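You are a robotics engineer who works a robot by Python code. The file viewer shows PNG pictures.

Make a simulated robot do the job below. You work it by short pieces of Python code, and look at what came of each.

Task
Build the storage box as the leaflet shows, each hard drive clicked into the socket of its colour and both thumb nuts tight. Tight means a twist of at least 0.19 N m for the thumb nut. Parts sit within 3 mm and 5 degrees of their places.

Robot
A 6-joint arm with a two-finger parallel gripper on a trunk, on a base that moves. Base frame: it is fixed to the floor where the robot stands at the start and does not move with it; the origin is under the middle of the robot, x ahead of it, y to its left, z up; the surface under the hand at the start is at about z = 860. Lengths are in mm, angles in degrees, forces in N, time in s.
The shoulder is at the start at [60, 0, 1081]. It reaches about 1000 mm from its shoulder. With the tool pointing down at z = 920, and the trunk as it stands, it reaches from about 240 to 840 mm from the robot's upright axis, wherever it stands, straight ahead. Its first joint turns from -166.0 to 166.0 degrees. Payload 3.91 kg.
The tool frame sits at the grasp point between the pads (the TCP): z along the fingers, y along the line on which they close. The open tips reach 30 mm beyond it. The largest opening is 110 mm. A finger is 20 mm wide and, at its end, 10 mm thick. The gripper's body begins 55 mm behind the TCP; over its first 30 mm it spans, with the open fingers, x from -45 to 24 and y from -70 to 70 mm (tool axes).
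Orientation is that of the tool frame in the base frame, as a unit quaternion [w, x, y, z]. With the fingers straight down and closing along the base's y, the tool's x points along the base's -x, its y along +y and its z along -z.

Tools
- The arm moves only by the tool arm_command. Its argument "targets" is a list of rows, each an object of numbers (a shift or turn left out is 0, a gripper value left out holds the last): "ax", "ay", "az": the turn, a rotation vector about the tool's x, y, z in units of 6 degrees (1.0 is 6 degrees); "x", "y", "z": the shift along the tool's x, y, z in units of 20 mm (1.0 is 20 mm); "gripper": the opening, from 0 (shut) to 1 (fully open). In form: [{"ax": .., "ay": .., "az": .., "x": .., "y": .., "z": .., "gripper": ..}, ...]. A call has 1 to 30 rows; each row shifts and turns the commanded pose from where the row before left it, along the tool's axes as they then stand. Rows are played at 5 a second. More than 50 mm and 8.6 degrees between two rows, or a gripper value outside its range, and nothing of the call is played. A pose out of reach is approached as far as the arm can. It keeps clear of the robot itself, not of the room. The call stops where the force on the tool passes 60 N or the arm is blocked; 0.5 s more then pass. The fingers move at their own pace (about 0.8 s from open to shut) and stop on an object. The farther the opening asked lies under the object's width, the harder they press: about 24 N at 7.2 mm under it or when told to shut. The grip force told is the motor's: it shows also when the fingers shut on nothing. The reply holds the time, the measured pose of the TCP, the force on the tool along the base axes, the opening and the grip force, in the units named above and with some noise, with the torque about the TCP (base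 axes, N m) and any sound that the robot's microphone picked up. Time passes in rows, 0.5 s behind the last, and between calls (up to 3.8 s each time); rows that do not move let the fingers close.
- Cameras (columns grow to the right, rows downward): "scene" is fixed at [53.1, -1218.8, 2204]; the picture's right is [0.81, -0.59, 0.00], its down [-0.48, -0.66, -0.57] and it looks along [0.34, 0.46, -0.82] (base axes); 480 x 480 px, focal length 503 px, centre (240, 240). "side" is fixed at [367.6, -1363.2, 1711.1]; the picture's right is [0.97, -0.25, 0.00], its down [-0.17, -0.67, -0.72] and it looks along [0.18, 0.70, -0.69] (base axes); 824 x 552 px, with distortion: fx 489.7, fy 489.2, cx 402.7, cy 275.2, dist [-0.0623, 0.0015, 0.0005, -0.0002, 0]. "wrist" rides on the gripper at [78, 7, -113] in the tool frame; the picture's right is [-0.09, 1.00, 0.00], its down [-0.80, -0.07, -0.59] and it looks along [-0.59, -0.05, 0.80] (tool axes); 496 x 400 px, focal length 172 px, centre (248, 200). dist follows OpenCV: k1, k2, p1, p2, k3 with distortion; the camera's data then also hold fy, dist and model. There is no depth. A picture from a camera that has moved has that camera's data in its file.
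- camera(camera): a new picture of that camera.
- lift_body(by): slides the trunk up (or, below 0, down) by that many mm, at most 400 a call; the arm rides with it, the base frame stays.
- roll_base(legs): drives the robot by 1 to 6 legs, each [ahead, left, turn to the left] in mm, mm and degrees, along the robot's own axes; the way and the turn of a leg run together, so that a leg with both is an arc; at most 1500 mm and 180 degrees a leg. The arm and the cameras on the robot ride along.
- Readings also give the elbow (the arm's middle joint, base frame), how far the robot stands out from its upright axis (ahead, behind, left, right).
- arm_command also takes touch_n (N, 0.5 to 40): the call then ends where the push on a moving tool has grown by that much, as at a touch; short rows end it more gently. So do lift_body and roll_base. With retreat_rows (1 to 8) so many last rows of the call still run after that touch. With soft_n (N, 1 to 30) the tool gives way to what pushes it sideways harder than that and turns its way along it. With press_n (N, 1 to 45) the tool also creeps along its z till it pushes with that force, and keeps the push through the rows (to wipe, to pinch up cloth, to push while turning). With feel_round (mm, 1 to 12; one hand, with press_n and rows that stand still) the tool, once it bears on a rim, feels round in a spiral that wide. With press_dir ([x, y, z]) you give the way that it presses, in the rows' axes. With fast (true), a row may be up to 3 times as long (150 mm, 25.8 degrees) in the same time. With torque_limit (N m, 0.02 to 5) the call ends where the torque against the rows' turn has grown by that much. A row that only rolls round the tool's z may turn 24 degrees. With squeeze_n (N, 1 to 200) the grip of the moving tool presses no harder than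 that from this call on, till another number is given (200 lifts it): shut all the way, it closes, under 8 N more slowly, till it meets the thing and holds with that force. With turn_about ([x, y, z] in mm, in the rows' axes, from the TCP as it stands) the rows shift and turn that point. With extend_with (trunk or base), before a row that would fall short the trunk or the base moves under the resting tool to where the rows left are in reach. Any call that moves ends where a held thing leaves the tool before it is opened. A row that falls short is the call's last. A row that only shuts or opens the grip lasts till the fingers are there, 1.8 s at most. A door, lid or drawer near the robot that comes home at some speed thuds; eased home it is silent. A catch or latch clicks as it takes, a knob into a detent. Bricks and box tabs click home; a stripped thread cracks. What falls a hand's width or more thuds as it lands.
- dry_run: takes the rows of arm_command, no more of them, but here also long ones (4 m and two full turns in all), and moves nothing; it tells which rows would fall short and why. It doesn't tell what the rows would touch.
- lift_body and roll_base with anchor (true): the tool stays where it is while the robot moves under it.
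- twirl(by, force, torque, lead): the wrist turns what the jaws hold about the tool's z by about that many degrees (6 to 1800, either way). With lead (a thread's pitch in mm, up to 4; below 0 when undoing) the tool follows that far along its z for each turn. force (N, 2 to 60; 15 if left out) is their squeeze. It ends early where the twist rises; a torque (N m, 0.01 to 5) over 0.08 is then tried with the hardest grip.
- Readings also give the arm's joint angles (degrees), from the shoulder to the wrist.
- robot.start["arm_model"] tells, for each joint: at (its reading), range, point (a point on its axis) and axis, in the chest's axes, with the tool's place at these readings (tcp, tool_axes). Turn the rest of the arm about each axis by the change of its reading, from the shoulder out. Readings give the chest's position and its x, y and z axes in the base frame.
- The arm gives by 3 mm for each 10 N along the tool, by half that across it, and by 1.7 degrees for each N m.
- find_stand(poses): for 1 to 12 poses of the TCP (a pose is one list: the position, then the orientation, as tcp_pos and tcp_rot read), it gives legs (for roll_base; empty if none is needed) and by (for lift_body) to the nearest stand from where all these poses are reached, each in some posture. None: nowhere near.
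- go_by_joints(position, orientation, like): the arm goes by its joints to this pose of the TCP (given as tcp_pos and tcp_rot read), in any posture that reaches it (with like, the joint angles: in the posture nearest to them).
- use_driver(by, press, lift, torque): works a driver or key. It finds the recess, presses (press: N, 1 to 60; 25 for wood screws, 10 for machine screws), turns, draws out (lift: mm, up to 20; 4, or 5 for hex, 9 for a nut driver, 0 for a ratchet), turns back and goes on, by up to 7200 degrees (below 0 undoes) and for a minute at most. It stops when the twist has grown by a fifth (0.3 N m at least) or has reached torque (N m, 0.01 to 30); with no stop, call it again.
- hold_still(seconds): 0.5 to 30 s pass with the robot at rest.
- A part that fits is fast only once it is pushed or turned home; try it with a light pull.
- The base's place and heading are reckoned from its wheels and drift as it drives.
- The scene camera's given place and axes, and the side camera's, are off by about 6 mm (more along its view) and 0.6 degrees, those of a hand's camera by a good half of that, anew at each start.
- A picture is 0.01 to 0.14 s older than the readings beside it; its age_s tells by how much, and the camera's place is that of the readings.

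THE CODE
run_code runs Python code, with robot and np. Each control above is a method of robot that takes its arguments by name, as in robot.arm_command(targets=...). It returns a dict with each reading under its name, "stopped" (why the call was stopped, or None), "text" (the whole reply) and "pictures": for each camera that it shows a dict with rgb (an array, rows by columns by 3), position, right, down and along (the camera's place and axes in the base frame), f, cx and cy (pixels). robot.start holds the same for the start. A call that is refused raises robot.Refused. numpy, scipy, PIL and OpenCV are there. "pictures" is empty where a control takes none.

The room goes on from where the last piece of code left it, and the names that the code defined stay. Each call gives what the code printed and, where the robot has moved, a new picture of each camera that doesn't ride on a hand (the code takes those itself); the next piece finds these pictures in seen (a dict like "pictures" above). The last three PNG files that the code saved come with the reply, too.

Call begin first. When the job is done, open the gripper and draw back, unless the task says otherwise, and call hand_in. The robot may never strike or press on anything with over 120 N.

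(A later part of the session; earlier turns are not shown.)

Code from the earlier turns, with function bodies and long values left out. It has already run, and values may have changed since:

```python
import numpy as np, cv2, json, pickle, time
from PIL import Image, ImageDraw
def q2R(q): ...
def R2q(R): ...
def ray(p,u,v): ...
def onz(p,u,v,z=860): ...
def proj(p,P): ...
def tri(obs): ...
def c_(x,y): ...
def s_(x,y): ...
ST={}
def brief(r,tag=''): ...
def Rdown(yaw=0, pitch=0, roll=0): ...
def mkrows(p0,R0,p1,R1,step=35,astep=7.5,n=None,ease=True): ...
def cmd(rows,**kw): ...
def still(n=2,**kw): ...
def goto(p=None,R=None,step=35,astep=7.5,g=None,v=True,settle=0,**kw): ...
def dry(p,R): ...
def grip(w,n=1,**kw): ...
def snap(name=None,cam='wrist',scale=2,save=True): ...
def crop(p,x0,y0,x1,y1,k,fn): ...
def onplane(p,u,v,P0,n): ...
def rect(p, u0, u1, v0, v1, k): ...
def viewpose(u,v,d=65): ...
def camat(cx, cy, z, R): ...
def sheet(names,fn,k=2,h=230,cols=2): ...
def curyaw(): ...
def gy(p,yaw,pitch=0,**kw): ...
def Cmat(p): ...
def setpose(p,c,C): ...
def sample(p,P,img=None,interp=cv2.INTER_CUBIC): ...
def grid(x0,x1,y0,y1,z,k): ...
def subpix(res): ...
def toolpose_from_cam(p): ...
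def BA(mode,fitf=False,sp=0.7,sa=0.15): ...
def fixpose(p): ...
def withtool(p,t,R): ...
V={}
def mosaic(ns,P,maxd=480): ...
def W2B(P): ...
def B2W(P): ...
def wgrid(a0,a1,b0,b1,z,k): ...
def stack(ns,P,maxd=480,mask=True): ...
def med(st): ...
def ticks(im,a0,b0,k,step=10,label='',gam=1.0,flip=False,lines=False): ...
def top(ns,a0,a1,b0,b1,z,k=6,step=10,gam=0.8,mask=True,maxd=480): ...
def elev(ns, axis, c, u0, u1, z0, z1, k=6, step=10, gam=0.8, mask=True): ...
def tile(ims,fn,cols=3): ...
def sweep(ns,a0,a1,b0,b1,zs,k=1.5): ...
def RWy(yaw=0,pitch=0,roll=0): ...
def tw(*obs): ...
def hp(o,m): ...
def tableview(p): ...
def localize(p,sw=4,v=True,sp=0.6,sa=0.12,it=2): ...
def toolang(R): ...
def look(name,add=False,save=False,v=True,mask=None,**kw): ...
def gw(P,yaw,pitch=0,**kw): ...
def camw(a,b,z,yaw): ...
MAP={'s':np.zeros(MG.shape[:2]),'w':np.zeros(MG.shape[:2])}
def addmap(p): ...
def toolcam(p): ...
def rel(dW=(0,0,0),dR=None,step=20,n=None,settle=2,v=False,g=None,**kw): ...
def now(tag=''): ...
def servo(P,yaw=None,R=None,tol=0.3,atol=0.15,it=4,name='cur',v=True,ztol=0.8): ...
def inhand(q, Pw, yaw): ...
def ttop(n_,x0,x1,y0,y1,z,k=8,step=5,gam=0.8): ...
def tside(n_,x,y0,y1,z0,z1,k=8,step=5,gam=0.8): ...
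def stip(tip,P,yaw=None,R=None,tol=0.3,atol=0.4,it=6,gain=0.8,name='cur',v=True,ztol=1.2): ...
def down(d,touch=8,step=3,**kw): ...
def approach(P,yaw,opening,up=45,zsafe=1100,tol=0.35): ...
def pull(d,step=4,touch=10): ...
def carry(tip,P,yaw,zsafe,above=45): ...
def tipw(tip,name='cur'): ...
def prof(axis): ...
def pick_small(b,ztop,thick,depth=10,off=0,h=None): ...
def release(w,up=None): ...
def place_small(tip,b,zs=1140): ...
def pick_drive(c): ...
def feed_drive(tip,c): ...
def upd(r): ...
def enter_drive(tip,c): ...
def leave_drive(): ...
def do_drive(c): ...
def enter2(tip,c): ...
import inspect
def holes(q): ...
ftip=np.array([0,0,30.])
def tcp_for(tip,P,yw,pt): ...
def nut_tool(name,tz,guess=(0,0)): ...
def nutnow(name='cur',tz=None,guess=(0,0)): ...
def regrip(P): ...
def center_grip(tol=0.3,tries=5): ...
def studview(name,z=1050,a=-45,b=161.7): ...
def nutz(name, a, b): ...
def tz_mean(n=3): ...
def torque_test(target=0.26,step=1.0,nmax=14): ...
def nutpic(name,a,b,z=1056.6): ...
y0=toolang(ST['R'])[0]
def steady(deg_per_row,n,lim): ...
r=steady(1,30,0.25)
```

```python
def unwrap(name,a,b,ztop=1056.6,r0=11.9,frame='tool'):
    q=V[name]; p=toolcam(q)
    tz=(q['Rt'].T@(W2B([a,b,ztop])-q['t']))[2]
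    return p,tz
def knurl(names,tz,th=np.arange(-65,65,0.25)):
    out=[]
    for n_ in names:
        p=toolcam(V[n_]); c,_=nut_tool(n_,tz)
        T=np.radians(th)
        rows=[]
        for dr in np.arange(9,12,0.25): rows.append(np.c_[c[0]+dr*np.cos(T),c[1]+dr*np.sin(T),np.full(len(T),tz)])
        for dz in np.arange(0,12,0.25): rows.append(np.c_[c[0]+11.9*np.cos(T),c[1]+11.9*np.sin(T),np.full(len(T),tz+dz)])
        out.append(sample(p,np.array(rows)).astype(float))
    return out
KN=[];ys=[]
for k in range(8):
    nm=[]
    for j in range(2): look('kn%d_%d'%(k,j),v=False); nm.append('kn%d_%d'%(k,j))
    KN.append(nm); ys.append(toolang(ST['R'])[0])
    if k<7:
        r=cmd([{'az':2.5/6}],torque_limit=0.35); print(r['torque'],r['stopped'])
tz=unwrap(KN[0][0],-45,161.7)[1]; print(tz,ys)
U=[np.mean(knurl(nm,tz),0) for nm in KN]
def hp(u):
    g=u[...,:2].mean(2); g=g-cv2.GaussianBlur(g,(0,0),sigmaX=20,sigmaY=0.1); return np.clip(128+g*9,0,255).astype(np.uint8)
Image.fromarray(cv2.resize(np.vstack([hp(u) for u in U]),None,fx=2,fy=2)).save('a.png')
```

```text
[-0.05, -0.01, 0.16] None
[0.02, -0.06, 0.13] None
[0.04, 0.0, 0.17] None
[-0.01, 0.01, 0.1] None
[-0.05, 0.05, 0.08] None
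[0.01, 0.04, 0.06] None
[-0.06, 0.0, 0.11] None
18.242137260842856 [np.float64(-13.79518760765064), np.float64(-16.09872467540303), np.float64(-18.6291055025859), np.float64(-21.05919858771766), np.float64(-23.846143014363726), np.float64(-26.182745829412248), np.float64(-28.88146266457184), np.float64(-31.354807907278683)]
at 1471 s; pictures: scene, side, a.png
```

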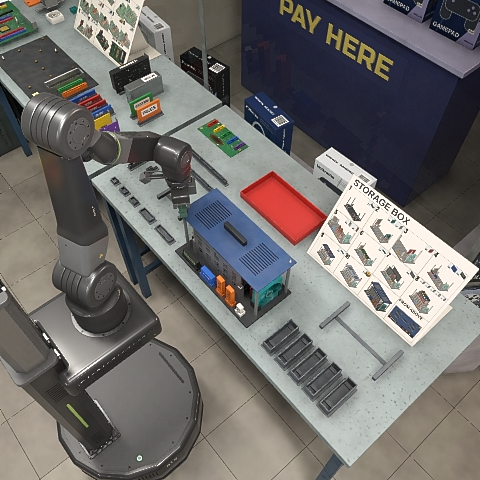

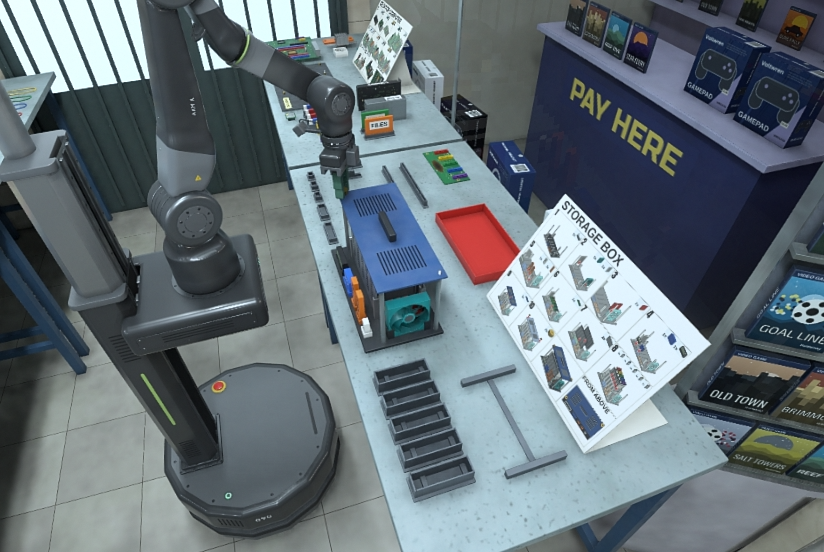

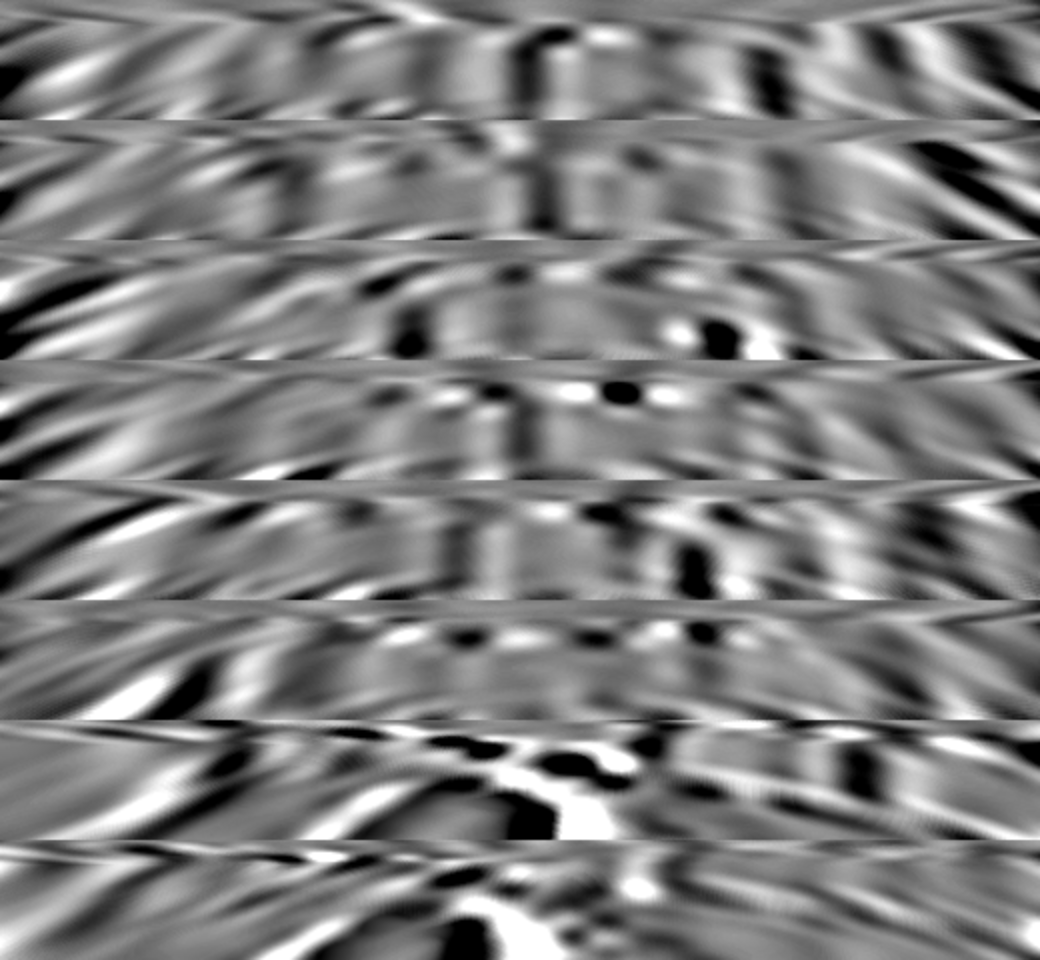

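```python
grip(34,1); r=cmd([{'az':-2.5}]*5+[{}]*2); r=cmd([{'gripper':0},{},{}]); now()
r=steady(4,10,0.3)
r=steady(4,10,0.24)
```

```text
grip t 1472.3 p [462.2, -389.9, 1074.5] yaw -27.7 z [0.008, 0.0, -1.0] F [-0.7, 0.6, 0.1] T [0.02, 0.03, 0.03] w 33.6 gf 0.1 | mean force: [0.3, -0.86, 0.39] ; joints allow a turn about the tool's z of: [120.0, -220.0]
 W [ -45.39  161.12 1075.  ] ang [43.48  0.39  0.26] F [ 1.69 -0.21 -0.7 ] T [-0.03 -0.02  0.01] w 23.8 gf 24.1
T0 0.01 turned 39.6 T [0.07, -0.06, 0.16] F [-0.4, -0.1, 2.2] w 23.7 None
T0 0.10 turned 39.9 T [0.05, -0.06, 0.16] F [0.1, 2.4, 0.7] w 24.2 None
at 1483 s; pictures: scene, side
```

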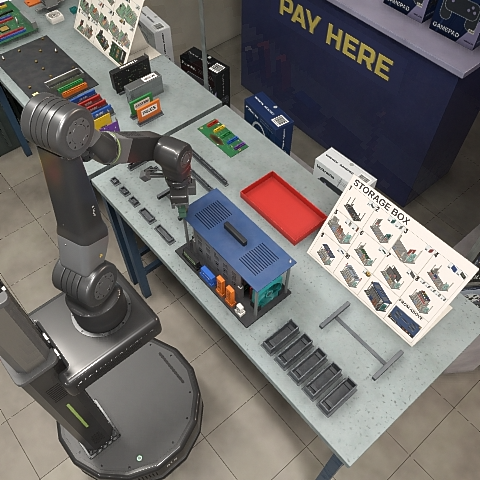

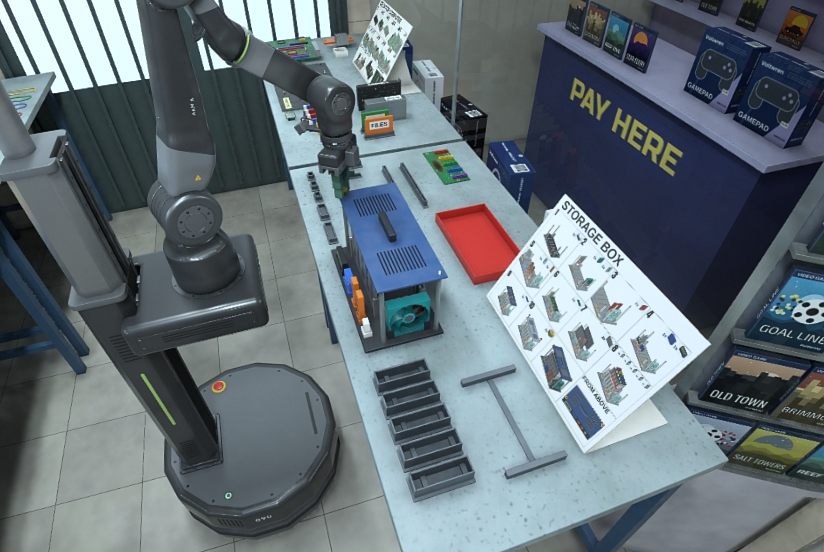

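```python
def fresh(yaw=40):
    grip(34,1); d=toolang(ST['R'])[0]-yaw; n=int(abs(d)/15)+1
    r=cmd([{'az':d/6/n}]*n+[{}]*2); r=cmd([{'gripper':0},{},{}])
for lim in (0.21,0.24,0.27):
    fresh(); r=steady(3,10,lim)
```

```text
grip t 1484.3 p [462.3, -390.2, 1074.7] yaw -32.6 z [0.006, 0.0, -1.0] F [-0.1, 0.5, 0.4] T [-0.03, -0.02, 0.01] w 34.0 gf 0.0 | mean force: [0.53, 0.72, 0.8] ; joints allow a turn about the tool's z of: [110.0, -230.0]
T0 -0.01 turned 3.3 T [0.04, 0.02, -0.06] F [-1.0, -0.8, 0.9] w 23.6 stopped in row 3: the torque grew by the amount asked; the commanded pose is now the measured one
grip t 1489.6 p [462.8, -390.0, 1076.8] yaw 40.5 z [0.009, -0.001, -1.0] F [0.0, -0.3, 0.1] T [-0.02, 0.02, -0.03] w 34.6 gf 0.1 | mean force: [0.06, -0.04, 0.44] ; joints allow a turn about the tool's z of: [180.0, -150.0]
T0 -0.06 turned 4.1 T [0.1, 0.05, -0.09] F [0.4, 0.8, 0.7] w 23.7 stopped in row 3: the torque grew by the amount asked; the commanded pose is now the measured one
grip t 1494.1 p [461.6, -390.2, 1077.2] yaw 40.1 z [0.013, 0.005, -1.0] F [0.1, 0.0, 0.1] T [-0.02, 0.04, 0.02] w 34.6 gf 0.1 | mean force: [-0.39, -0.26, 0.28] ; joints allow a turn about the tool's z of: [180.0, -150.0]
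T0 0.01 turned 5.5 T [0.03, -0.01, -0.06] F [1.4, -2.6, 1.5] w 23.4 stopped in row 3: the torque grew by the amount asked; the commanded pose is now the measured one
at 1498 s; pictures: scene, side
```

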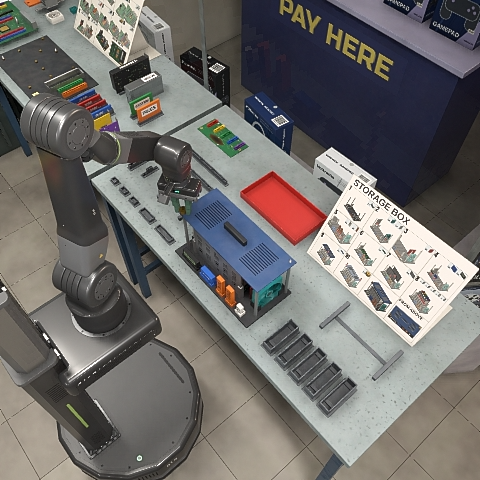

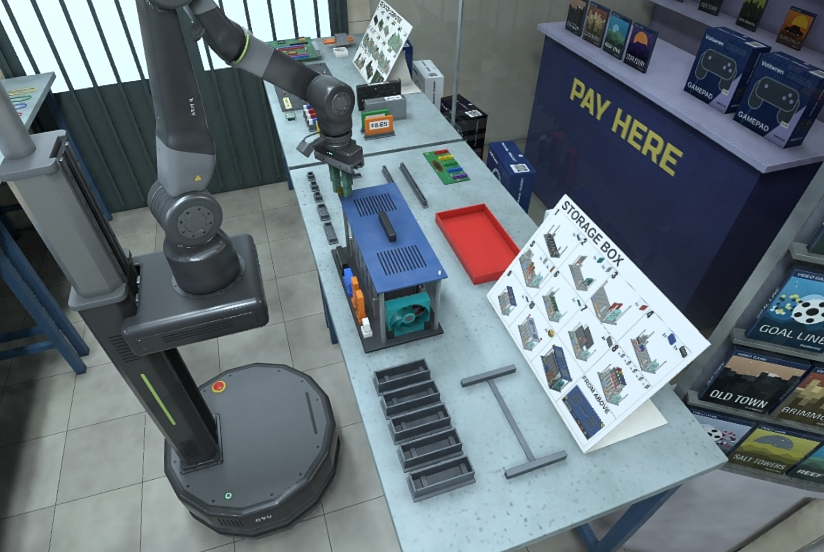

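```python
r=steady(4,6,0.35); grip(42,1); r=rel([0,0,36],n=9,touch_n=5); rel([0,0,25])
r=gw((200,140,1140),-20,0,settle=0,v=False)
r=gw((330,80,1030),-45,20,settle=0,v=False)
r=gw(tcp_for(ftip,(385,-10,925),-45,20),-45,20,settle=3,step=12,touch_n=6); q=look('A0'); print(r['text'])
tile([top([n_],400,440,-68,-28,874,k=10,step=5,mask=False) for n_ in ('N1','N3','M0','A0')],'a.png',4); sheet(['A0'],'b.png',2,h=400,cols=1)
```

```text
T0 -0.03 turned 23.9 T [-0.01, -0.02, 0.05] F [0.8, -1.0, 0.4] w 23.6 None
grip t 1501.0 p [462.4, -388.6, 1076.5] yaw 14.3 z [0.014, 0.002, -1.0] F [-0.3, -0.2, -0.1] T [0.0, -0.03, 0.04] w 41.4 gf 0.0 | mean force: [0.24, -0.9, 0.74] ; joints allow a turn about the tool's z of: [160.0, -180.0]
 t 1514.9 p [895.0, -525.9, 950.1] yaw -41.3 z [0.261, -0.222, -0.939] F [0.2, 0.5, 0.0] T [-0.01, -0.03, -0.03] w 41.4 gf 0.0 | mean force: [0.07, -0.11, -0.05] ; joints allow a turn about the tool's z of: [110.0, -220.0]
Traceback (most recent call last):
  File "code117", line 4, in <module>
    r=gw(tcp_for(ftip,(385,-10,925),-45,20),-45,20,settle=3,step=12,touch_n=6); q=look('A0'); print(r['text'])
                                                                                  ~~~~^^^^^^
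TypeError: hp() takes 1 positional argument but 2 were given
at 1515 s; pictures: scene, side
```

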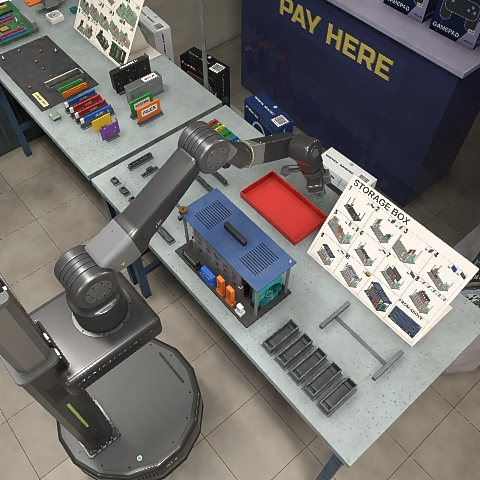

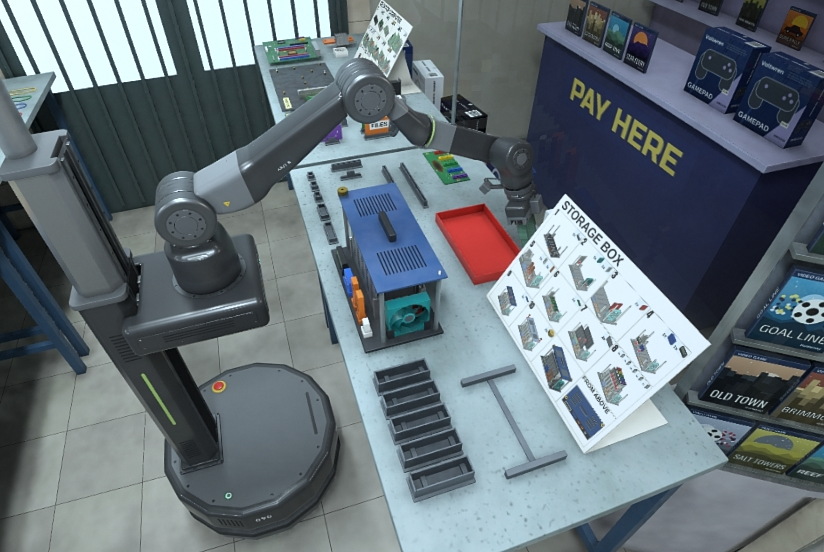

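```python
import dis,types
def names(co):
    s={i.argval for i in dis.get_instructions(co) if i.opname=='LOAD_GLOBAL'}
    for c in co.co_consts:
        if isinstance(c,types.CodeType): s|=names(c)
    return s
G_=globals()
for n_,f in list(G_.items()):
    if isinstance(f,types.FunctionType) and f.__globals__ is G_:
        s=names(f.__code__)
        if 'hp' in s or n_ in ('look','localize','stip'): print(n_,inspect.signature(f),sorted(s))
ins=list(dis.get_instructions(localize))
print(' '.join(str(i.argrepr) if i.argrepr else i.opname for i in ins if i.opname not in ('PUSH_NULL','CACHE','POP_TOP'))[:5000])
```

```text
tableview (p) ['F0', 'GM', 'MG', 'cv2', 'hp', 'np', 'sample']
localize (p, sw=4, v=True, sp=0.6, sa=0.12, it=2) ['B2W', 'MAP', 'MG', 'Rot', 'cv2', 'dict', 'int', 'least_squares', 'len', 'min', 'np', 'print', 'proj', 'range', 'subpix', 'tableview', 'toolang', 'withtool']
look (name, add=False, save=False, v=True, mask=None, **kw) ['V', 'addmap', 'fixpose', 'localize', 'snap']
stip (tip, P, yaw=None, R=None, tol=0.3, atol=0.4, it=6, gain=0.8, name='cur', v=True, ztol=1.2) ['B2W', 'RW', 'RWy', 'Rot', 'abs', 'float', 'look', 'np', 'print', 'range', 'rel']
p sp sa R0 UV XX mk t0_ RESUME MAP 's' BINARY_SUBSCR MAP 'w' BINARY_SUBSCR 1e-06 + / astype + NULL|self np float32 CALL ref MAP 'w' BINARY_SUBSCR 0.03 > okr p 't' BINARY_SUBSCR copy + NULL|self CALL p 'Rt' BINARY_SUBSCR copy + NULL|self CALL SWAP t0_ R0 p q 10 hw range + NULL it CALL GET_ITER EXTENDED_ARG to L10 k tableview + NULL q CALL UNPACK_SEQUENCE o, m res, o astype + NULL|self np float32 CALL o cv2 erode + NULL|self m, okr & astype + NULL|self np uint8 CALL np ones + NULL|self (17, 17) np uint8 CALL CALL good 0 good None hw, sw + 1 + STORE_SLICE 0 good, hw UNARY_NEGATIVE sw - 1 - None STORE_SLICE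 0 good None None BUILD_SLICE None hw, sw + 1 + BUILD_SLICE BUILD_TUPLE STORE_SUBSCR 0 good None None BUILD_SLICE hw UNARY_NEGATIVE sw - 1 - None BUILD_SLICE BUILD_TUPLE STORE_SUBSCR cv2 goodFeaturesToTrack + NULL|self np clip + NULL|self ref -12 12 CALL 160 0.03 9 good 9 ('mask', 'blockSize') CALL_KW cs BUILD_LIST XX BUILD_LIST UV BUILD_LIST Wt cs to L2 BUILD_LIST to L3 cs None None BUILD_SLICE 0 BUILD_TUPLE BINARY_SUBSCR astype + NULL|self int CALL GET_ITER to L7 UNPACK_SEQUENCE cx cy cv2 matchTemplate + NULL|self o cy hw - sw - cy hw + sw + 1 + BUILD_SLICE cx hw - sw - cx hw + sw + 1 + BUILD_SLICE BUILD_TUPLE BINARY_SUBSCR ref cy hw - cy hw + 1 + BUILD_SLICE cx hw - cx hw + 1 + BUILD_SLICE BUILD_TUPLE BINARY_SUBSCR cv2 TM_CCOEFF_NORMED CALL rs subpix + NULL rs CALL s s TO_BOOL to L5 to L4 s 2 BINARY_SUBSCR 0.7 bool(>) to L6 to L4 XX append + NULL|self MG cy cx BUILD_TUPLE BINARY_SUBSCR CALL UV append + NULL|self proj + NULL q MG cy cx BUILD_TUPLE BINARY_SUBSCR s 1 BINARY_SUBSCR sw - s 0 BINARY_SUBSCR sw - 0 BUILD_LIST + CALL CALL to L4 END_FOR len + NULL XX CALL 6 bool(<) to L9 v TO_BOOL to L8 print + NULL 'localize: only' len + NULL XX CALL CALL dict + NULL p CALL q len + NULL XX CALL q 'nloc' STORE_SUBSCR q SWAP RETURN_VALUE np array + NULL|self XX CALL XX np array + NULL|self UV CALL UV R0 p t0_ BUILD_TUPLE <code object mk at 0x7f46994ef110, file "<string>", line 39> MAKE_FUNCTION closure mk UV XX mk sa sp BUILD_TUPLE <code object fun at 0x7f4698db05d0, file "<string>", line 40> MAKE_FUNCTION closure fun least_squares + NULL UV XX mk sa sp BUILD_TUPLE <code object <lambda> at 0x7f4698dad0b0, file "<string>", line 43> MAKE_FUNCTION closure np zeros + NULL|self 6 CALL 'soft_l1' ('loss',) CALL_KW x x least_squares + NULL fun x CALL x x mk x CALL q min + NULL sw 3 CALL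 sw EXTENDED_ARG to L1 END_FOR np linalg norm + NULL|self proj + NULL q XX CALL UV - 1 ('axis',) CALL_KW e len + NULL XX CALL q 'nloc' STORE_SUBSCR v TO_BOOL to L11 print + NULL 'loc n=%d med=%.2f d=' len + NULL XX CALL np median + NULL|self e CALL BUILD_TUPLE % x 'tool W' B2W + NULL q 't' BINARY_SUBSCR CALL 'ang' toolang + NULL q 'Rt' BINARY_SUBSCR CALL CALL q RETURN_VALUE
at 1515 s; pictures: none, as the robot has not moved
```

```python
for f in (tableview,addmap):
    print(f.__name__,' '.join(str(i.argrepr) if i.argrepr else i.opname for i in dis.get_instructions(f) if i.opname not in ('PUSH_NULL','CACHE','POP_TOP'))[:3000]); print()
ref=MAP['s']/(MAP['w']+1e-6); ok_=MAP['w']>0.03
print(ref.shape,np.percentile(ref[ok_],[0.1,1,10,50,90,99,99.9]),ref[ok_].std())
Image.fromarray(np.clip(128+ref*10,0,255).astype(np.uint8)).save('a.png')
```

```text
tableview RESUME p 'rgb' BINARY_SUBSCR rgb cv2 GaussianBlur + NULL|self rgb (0, 0) 0.7 CALL astype + NULL|self np float32 CALL s s (Ellipsis, 0) BINARY_SUBSCR s (Ellipsis, 1) BINARY_SUBSCR s (Ellipsis, 2) BINARY_SUBSCR b, g r g 85 > g, r 1 + / 1.025 > & g, r 1 + / 1.17 < & b, g 1 + / 0.94 > & b, g 1 + / 1.045 < & astype + NULL|self np uint8 CALL 255 * t cv2 morphologyEx + NULL|self t cv2 MORPH_CLOSE np ones + NULL|self (3, 3) np uint8 CALL CALL t cv2 morphologyEx + NULL|self t cv2 MORPH_OPEN np ones + NULL|self (5, 5) np uint8 CALL CALL t cv2 erode + NULL|self t np ones + NULL|self (5, 5) np uint8 CALL CALL p get + NULL|self 'mask' GM CALL & t sample + NULL p MG cv2 cvtColor + NULL|self rgb cv2 COLOR_RGB2GRAY CALL astype + NULL|self np float32 CALL CALL o sample + NULL p MG t cv2 INTER_NEAREST CALL 0 > m MG p 'position' BINARY_SUBSCR - d np linalg norm + NULL|self d -1 ('axis',) CALL_KW r np maximum + NULL|self d, p 'along'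 BINARY_SUBSCR @ 1 CALL dep np sqrt + NULL|self F0 2 ** np abs + NULL|self d (Ellipsis, 2) BINARY_SUBSCR CALL * dep 3 ** / CALL res m, res 0.3 > &= m hp + NULL o, m CALL m np minimum + NULL|self res 1.0 CALL BUILD_TUPLE RETURN_VALUE

addmap RESUME tableview + NULL p CALL UNPACK_SEQUENCE o, m res, m res 3 ** * MAPOK * w MAP 's' COPY COPY BINARY_SUBSCR o, w * += SWAP SWAP STORE_SUBSCR MAP 'w' COPY COPY BINARY_SUBSCR w += SWAP SWAP STORE_SUBSCR None

(720, 1280) [-31.71 -13.34  -2.64   0.5    2.57   5.99  15.51] 3.518381002747443
at 1515 s; pictures: a.png
```

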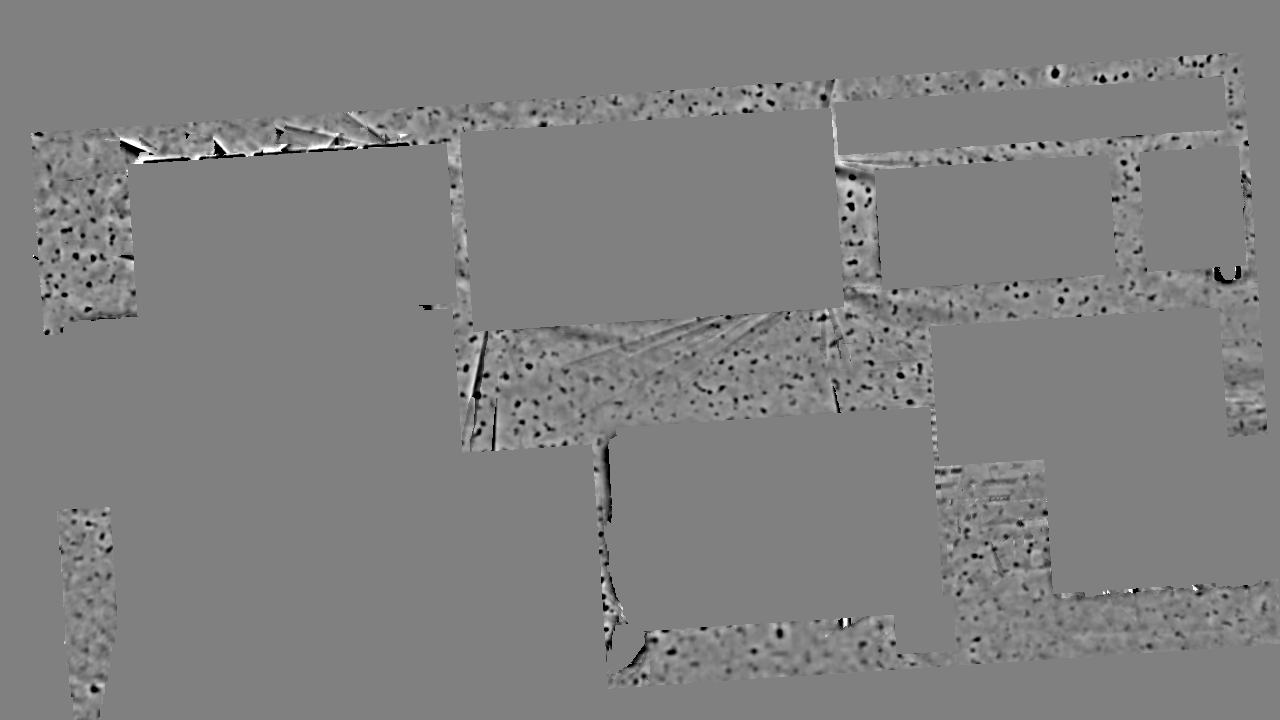

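```python
def mkhp(s1,s2):
    def f(o,m):
        mf=m.astype(np.float32); om=o.astype(np.float32)*mf
        bl=lambda s: cv2.GaussianBlur(om,(0,0),s)/(cv2.GaussianBlur(mf,(0,0),s)+1e-6)
        return (bl(s1)-bl(s2))*mf
    return f
for s1,s2 in ((0.7,5),(1,5),(1,6),(1,8),(1.3,6),(1.3,8)):
    hp=mkhp(s1,s2); out=[]
    for n_ in ('S0','S3','S5','H1','N2','n0','l4'):
        q0=V[n_]; q1=localize(withtool(q0,q0['t']+np.array([0.5,-0.5,0.3]),q0['Rt']),v=False)
        out.append((q0['nloc'],q1['nloc'],round(float(np.linalg.norm(q1['t']-q0['t'])),2)))
    print(s1,s2,out)
```

```text
0.7 5 [(108, 106, 0.29), (69, 70, 0.19), (70, 69, 0.17), (53, 53, 0.23), (69, 67, 0.22), (40, 40, 0.37), (31, 30, 0.17)]
1 5 [(108, 108, 0.25), (69, 69, 0.21), (70, 70, 0.15), (53, 53, 0.24), (69, 69, 0.2), (40, 40, 0.37), (31, 31, 0.19)]
1 6 [(108, 106, 0.26), (69, 68, 0.22), (70, 70, 0.14), (53, 53, 0.26), (69, 68, 0.2), (40, 40, 0.37), (31, 30, 0.21)]
1 8 [(108, 100, 0.27), (69, 67, 0.24), (70, 70, 0.13), (53, 52, 0.26), (69, 67, 0.23), (40, 38, 0.42), (31, 29, 0.31)]
1.3 6 [(108, 105, 0.24), (69, 68, 0.25), (70, 71, 0.13), (53, 52, 0.26), (69, 68, 0.19), (40, 40, 0.36), (31, 30, 0.26)]
1.3 8 [(108, 99, 0.26), (69, 66, 0.27), (70, 70, 0.13), (53, 52, 0.29), (69, 66, 0.22), (40, 38, 0.43), (31, 29, 0.4)]
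at 1515 s; pictures: none, as the robot has not moved
```

```python
hp=mkhp(1,5)
r=still(1); q=look('A0'); print(r['text'])
tile([top([n_],400,440,-68,-28,874,k=10,step=5,mask=False) for n_ in ('N1','N3','M0','A0')],'a.png',4); sheet(['A0'],'b.png',2,h=400,cols=1)
```

```text
loc n=9 med=0.47 d= [-0.22  0.26 -0.3   0.    0.04  0.03] tool W [376.9   -1.79 949.9 ] ang [-45.11  14.18 -13.9 ]
clock: 1515.2
tcp_pos: [895.0, -525.9, 950.1]
tcp_rot: [0.164, 0.347, 0.922, -0.059]
wrist_force: [-0.2, 0.5, 0.8]
mean force: [0.04, 0.23, 0.14]
torque: [0.03, 0.0, 0.0]
grip_width: 41.4
gripper_force: 0.0
joint angles: [-0.1, 70.3, 0.0, 42.7, -17.5, 53.7, 54.6]
elbow: [513.2, -442.1, 1313.9]
joints allow a turn about the tool's z of: [110.0, -220.0]
trunk travel left (down, up): [-536.0, 4.0]
robot x, y, heading: [72.6, -477.2, 4.3]
stands out: [863.0, 280.0, 280.0, 280.0]
chest position: [71.0, -475.4, 1121.5]
chest axes: [[0.9971, 0.076, -0.0022], [-0.076, 0.9971, 0.0001], [0.0022, 0.0001, 1.0]]
at 1515 s; pictures: scene, side, a.png, b.png
```

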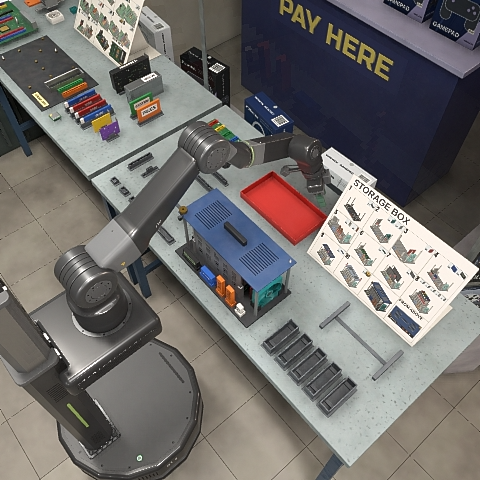

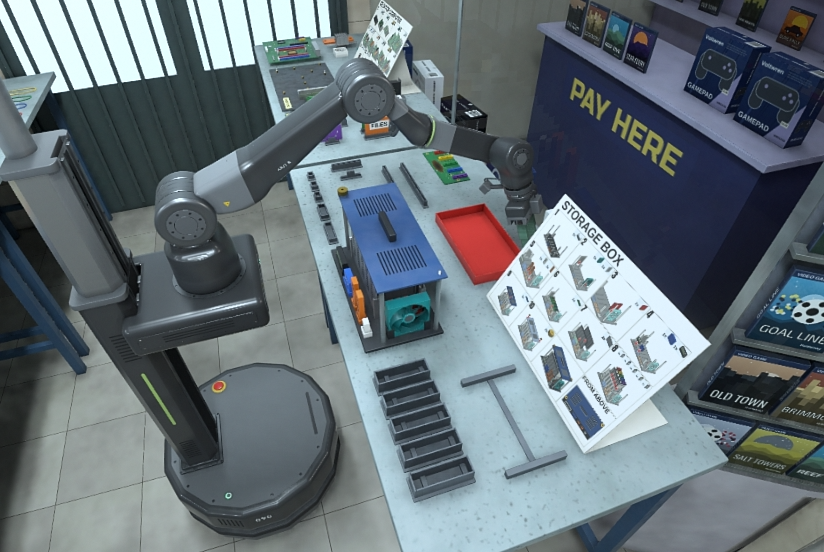

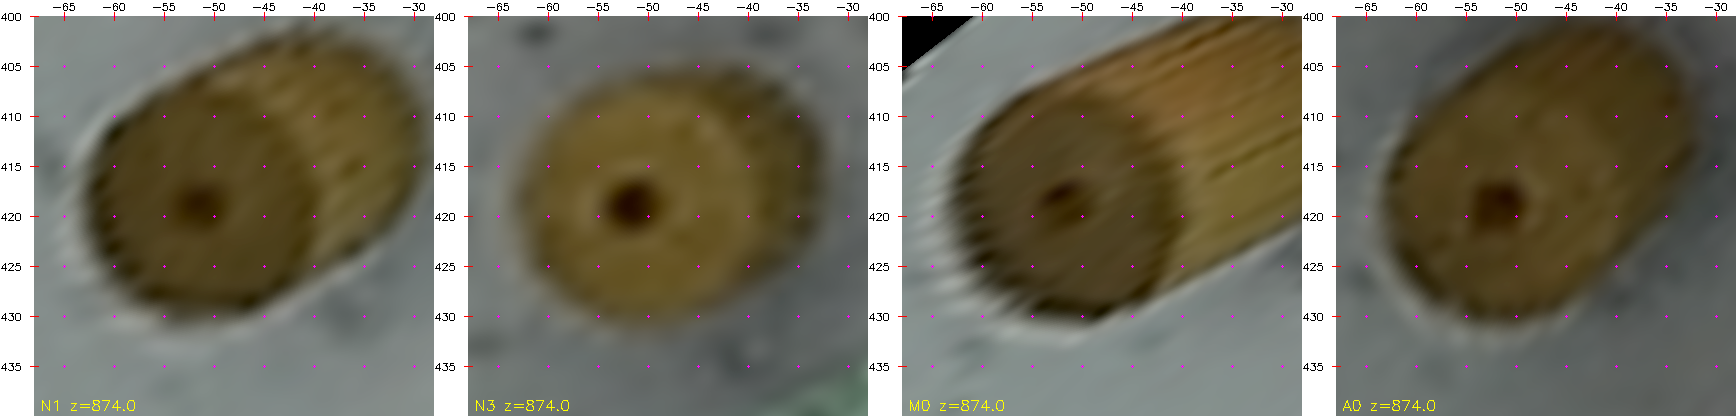

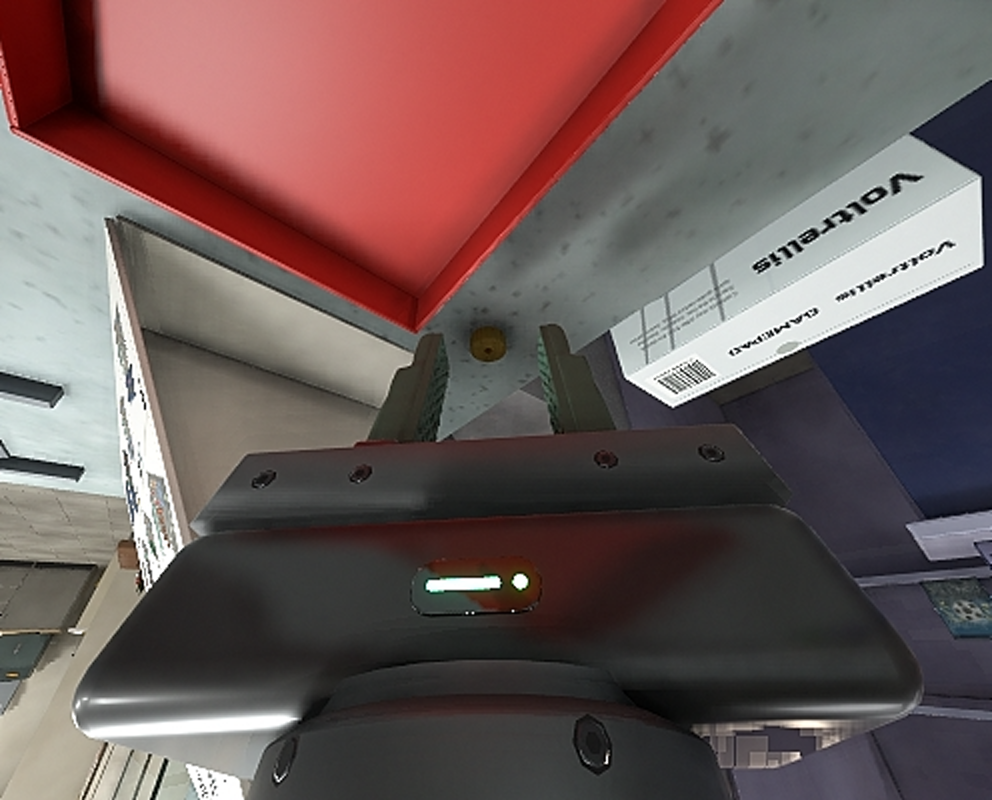

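```python
RA=RWy(-45,20)
r=gw(tcp_for(ftip,(418,-50,905),-45,20),-45,20,settle=2,step=8,touch_n=4)
if not r['stopped']:
    r=gw(tcp_for(ftip,(420.2,-52.8,884),-45,20),-45,20,settle=3,step=5,touch_n=4)
if not r['stopped']:
    q=stip(ftip,[420.2,-52.8,882],R=RA,tol=0.8,atol=0.6,it=3)
    tile([top(['cur'],400,440,-70,-30,874,k=10,step=5,mask=False)],'a.png',1); sheet(['cur'],'b.png',2,h=300,cols=1)
```

```text
t 1518.2 p [932.5, -561.7, 935.1] yaw -41.1 z [0.254, -0.23, -0.939] F [0.1, -0.7, -1.1] T [-0.01, 0.02, 0.02] w 41.4 gf 0.1 | mean force: [0.12, 0.18, 0.46] ; joints allow a turn about the tool's z of: [120.0, -220.0]
 t 1520.4 p [933.7, -566.8, 911.8] yaw -41.3 z [0.259, -0.224, -0.94] F [0.2, 0.7, 0.3] T [-0.02, 0.01, 0.04] w 41.4 gf 0.1 | mean force: [0.36, -0.27, 0.51] ; joints allow a turn about the tool's z of: [120.0, -220.0]
 stip n=4 e [-0.29 -0.79 -2.19] ea [-0.2   0.08  0.06]
 stip n=6 e [1.13 0.08 0.2 ] ea [-0.07  0.01  0.04]
 stip n=5 e [-1.23  0.55  0.16] ea [-0.18  0.09  0.03]
 stip n=4 e [-1.24  0.5   0.15] ea [-0.18  0.09  0.02]
at 1523 s; pictures: scene, side, a.png, b.png
```

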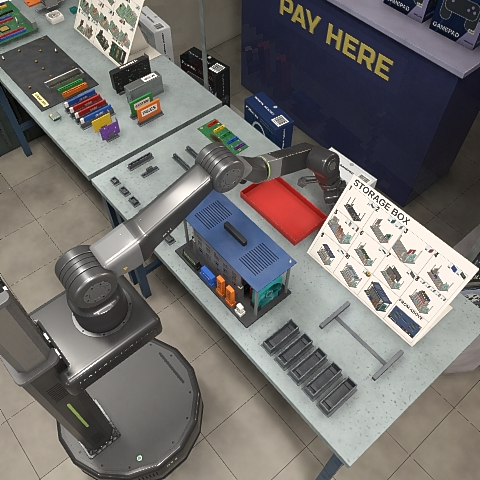

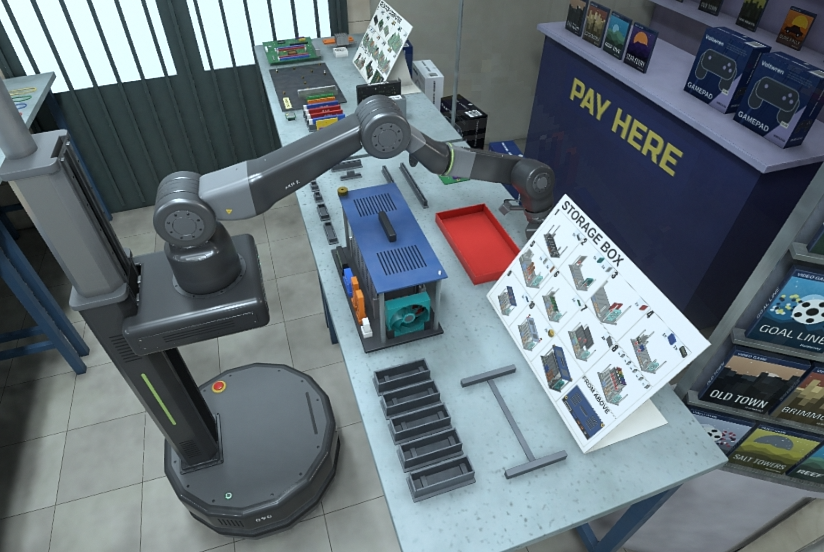

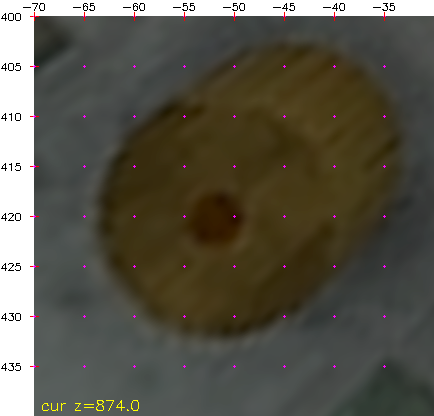

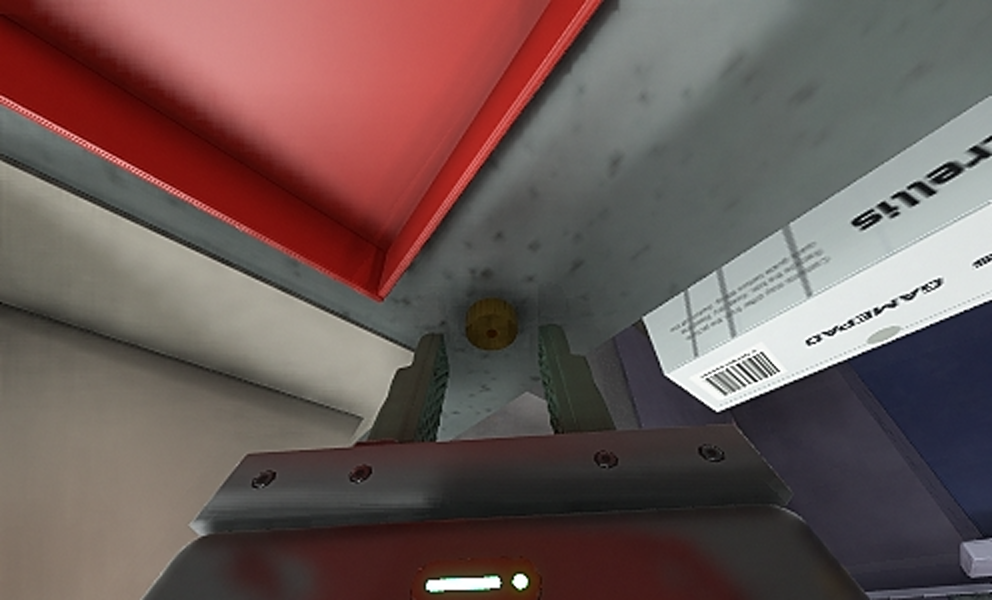

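```python
z=B2W(q['t']+q['Rt']@ftip)[2]
r=down(z-864.8,touch=4,step=2); t=tipw(ftip)
if not r['stopped']:
    grip(0,2); q=look('g'); now()
    nA=inhand(q,[420,-51.8,874],0)[0]; print(nA); zg=B2W(ST['p'])[2]
    r=pull(45,step=5,touch=6); look('g2',v=False)
    if not r['stopped']:
        r=gw((360,40,975),-45,20,settle=0,step=12,touch_n=6)
    sheet(['g','g2'],'b.png',2,h=260)
```

```text
down W [412.48 -44.16 894.5 ] ang [-45.08  14.08 -13.91] F [-0.02 -0.3  -0.3 ] T [ 0.    0.02 -0.04] w 41.4 gf 0.0
tip [419.8  -52.11 866.25] ang [-45.05  14.05 -13.85] n 5
grip t 1526.1 p [933.8, -565.0, 894.3] yaw -41.4 z [0.255, -0.223, -0.941] F [-0.3, -0.1, 0.4] T [0.01, -0.02, 0.01] w 23.7 gf 23.9 | mean force: [0.04, -0.03, 0.03] ; joints allow a turn about the tool's z of: [120.0, -220.0]
loc n=6 med=0.26 d= [ 0.1  -0.42 -0.14 -0.04  0.01 -0.02] tool W [412.82 -45.7  893.9 ] ang [-45.1   13.86 -13.84]
 W [412.47 -44.26 894.3 ] ang [-45.18  13.86 -13.83] F [-0.31 -0.08  0.4 ] T [ 0.01 -0.02  0.01] w 23.7 gf 23.9
[-2.1   0.76 21.91]
pull W [414.06 -45.97 938.4 ] ang [-45.07  13.88 -13.82] F [-0.52 -0.27 -0.7 ] T [-0.04  0.01  0.02] w 23.7 gf 24.0
 t 1533.4 p [875.8, -484.6, 973.9] yaw -41.3 z [0.255, -0.222, -0.941] F [0.2, -0.3, -0.4] T [0.01, -0.02, 0.0] w 23.7 gf 23.7 | joints allow a turn about the tool's z of: [110.0, -230.0]
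at 1533 s; pictures: scene, side, b.png
```

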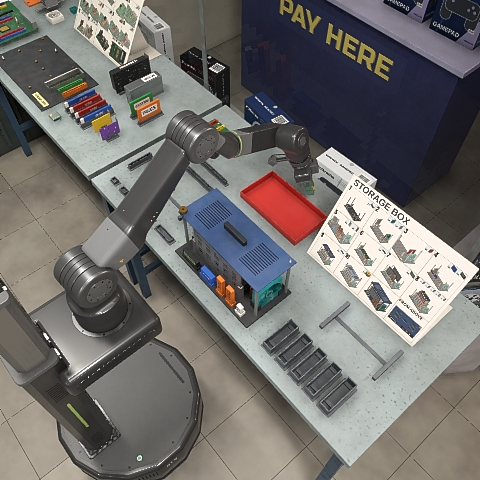

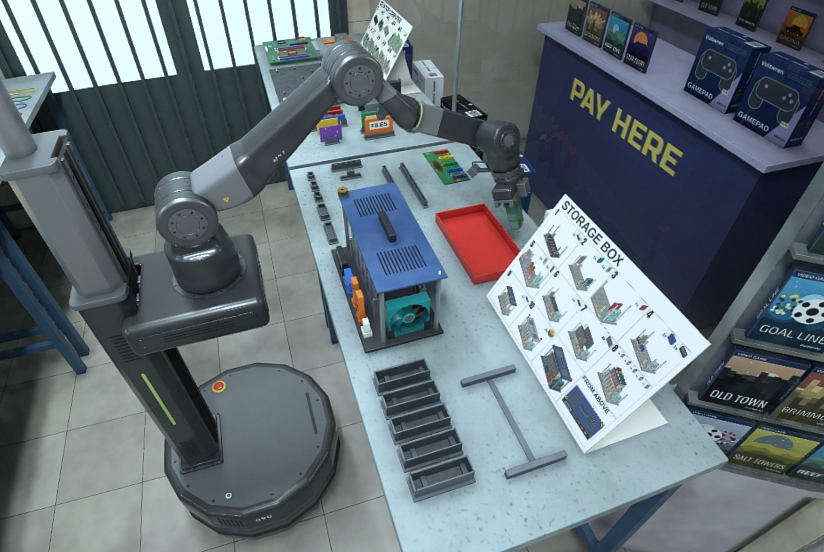

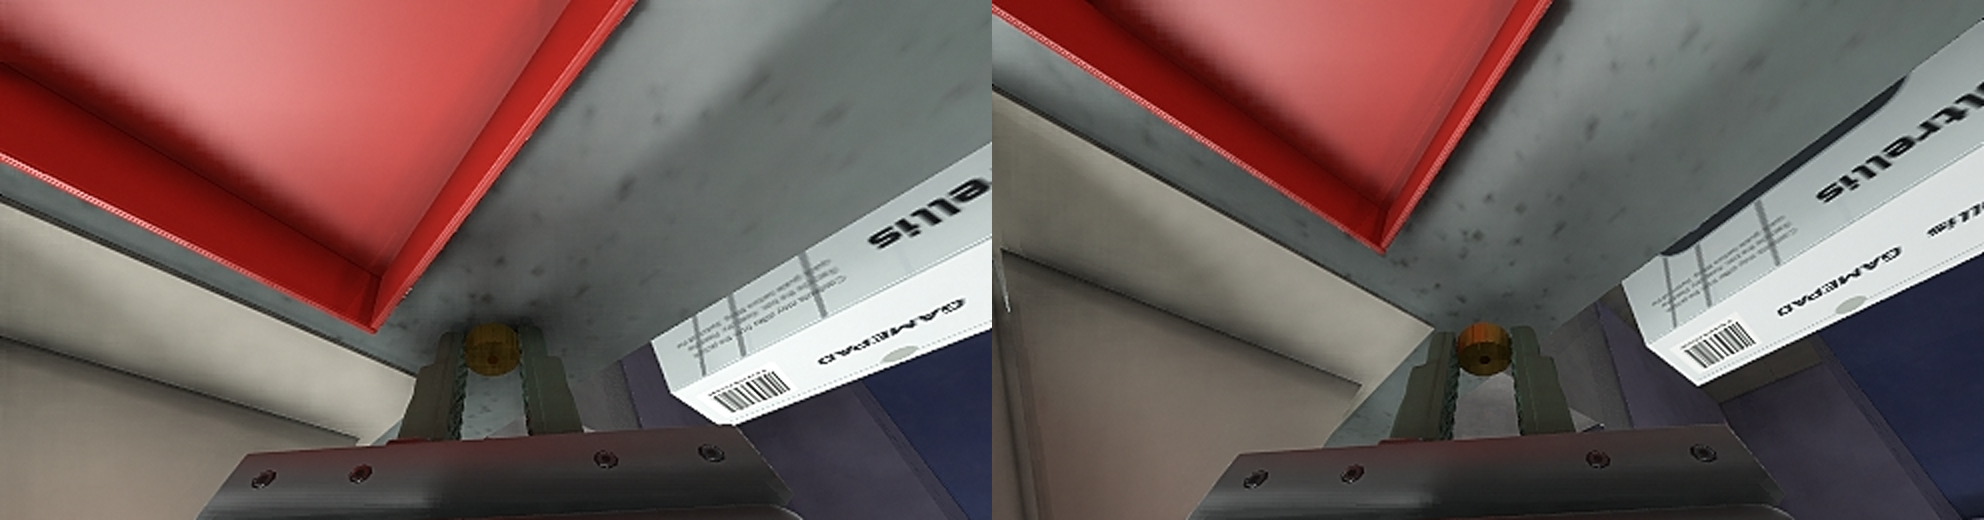

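```python
r=gw((295,282,970),0,19.8,settle=0,v=False)
r=gw(tcp_for(nA,(301.7,283,894),0,19.8),0,19.8,settle=2,v=False)
r=down(26,touch=3,step=1.5); q=look('cur'); P=B2W(q['t']+q['Rt']@nA); print('nut top',P)
if r['stopped']:
    r=still(5,press_n=1.5); grip(42,1); r=rel([0,0,30],n=8,touch_n=4,v=True)
    r=gw((P[0],P[1],930),-20,0,settle=0,v=False)
    r=gw((P[0],P[1],915),-90,0,settle=3); q,n_=nutnow('M4')
    PN=B2W(q['t']+q['Rt']@n_); print(PN)
    tile([ttop('M4',-20,20,-20,20,n_[2],k=10)],'a.png',1)
```

```text
t 1540.6 p [791.3, -247.3, 894.0] yaw 4.2 z [0.34, 0.02, -0.94] F [-0.6, -0.3, 0.2] T [0.03, 0.01, -0.03] w 23.7 gf 24.8 | joints allow a turn about the tool's z of: [140.0, -200.0] ; stopped in row 15: the force on the tool changed by as much as was asked; the commanded pose now lies on the row's line, as far along as the tool got
down W [291.4  282.21 894.  ] ang [ 0.43 19.93 -0.13] F [-0.62 -0.26  0.2 ] T [ 0.03  0.01 -0.03] w 23.7 gf 24.8
localize: only 4
nut top [300.67 282.54 873.98]
grip t 1542.9 p [789.9, -248.1, 895.2] yaw 4.1 z [0.339, 0.018, -0.941] F [-1.1, -0.4, -0.1] T [-0.04, 0.02, 0.01] w 41.7 gf 0.0 | mean force: [-0.32, 0.12, 0.26] ; joints allow a turn about the tool's z of: [140.0, -200.0]
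 t 1545.1 p [791.7, -248.3, 922.2] yaw 4.1 z [0.339, 0.018, -0.941] F [-0.3, -0.3, 0.1] T [0.01, 0.04, 0.03] w 41.7 gf 0.0 | mean force: [0.42, -0.05, 0.02] ; joints allow a turn about the tool's z of: [140.0, -200.0]
 t 1549.7 p [798.9, -247.2, 916.5] yaw -86.3 z [-0.006, -0.003, -1.0] F [-0.7, -0.1, 0.5] T [-0.01, 0.0, 0.0] w 41.7 gf 0.1 | mean force: [-0.01, -0.03, -0.09] ; joints allow a turn about the tool's z of: [60.0, -280.0]
nut in tool [-2.29 -0.46 42.32] d 5.1 TCP [300.84 282.94 916.32] ang [-90.01  -0.21  -0.12] 24
[300.22 280.56 874.01]
at 1550 s; pictures: scene, side, a.png
```

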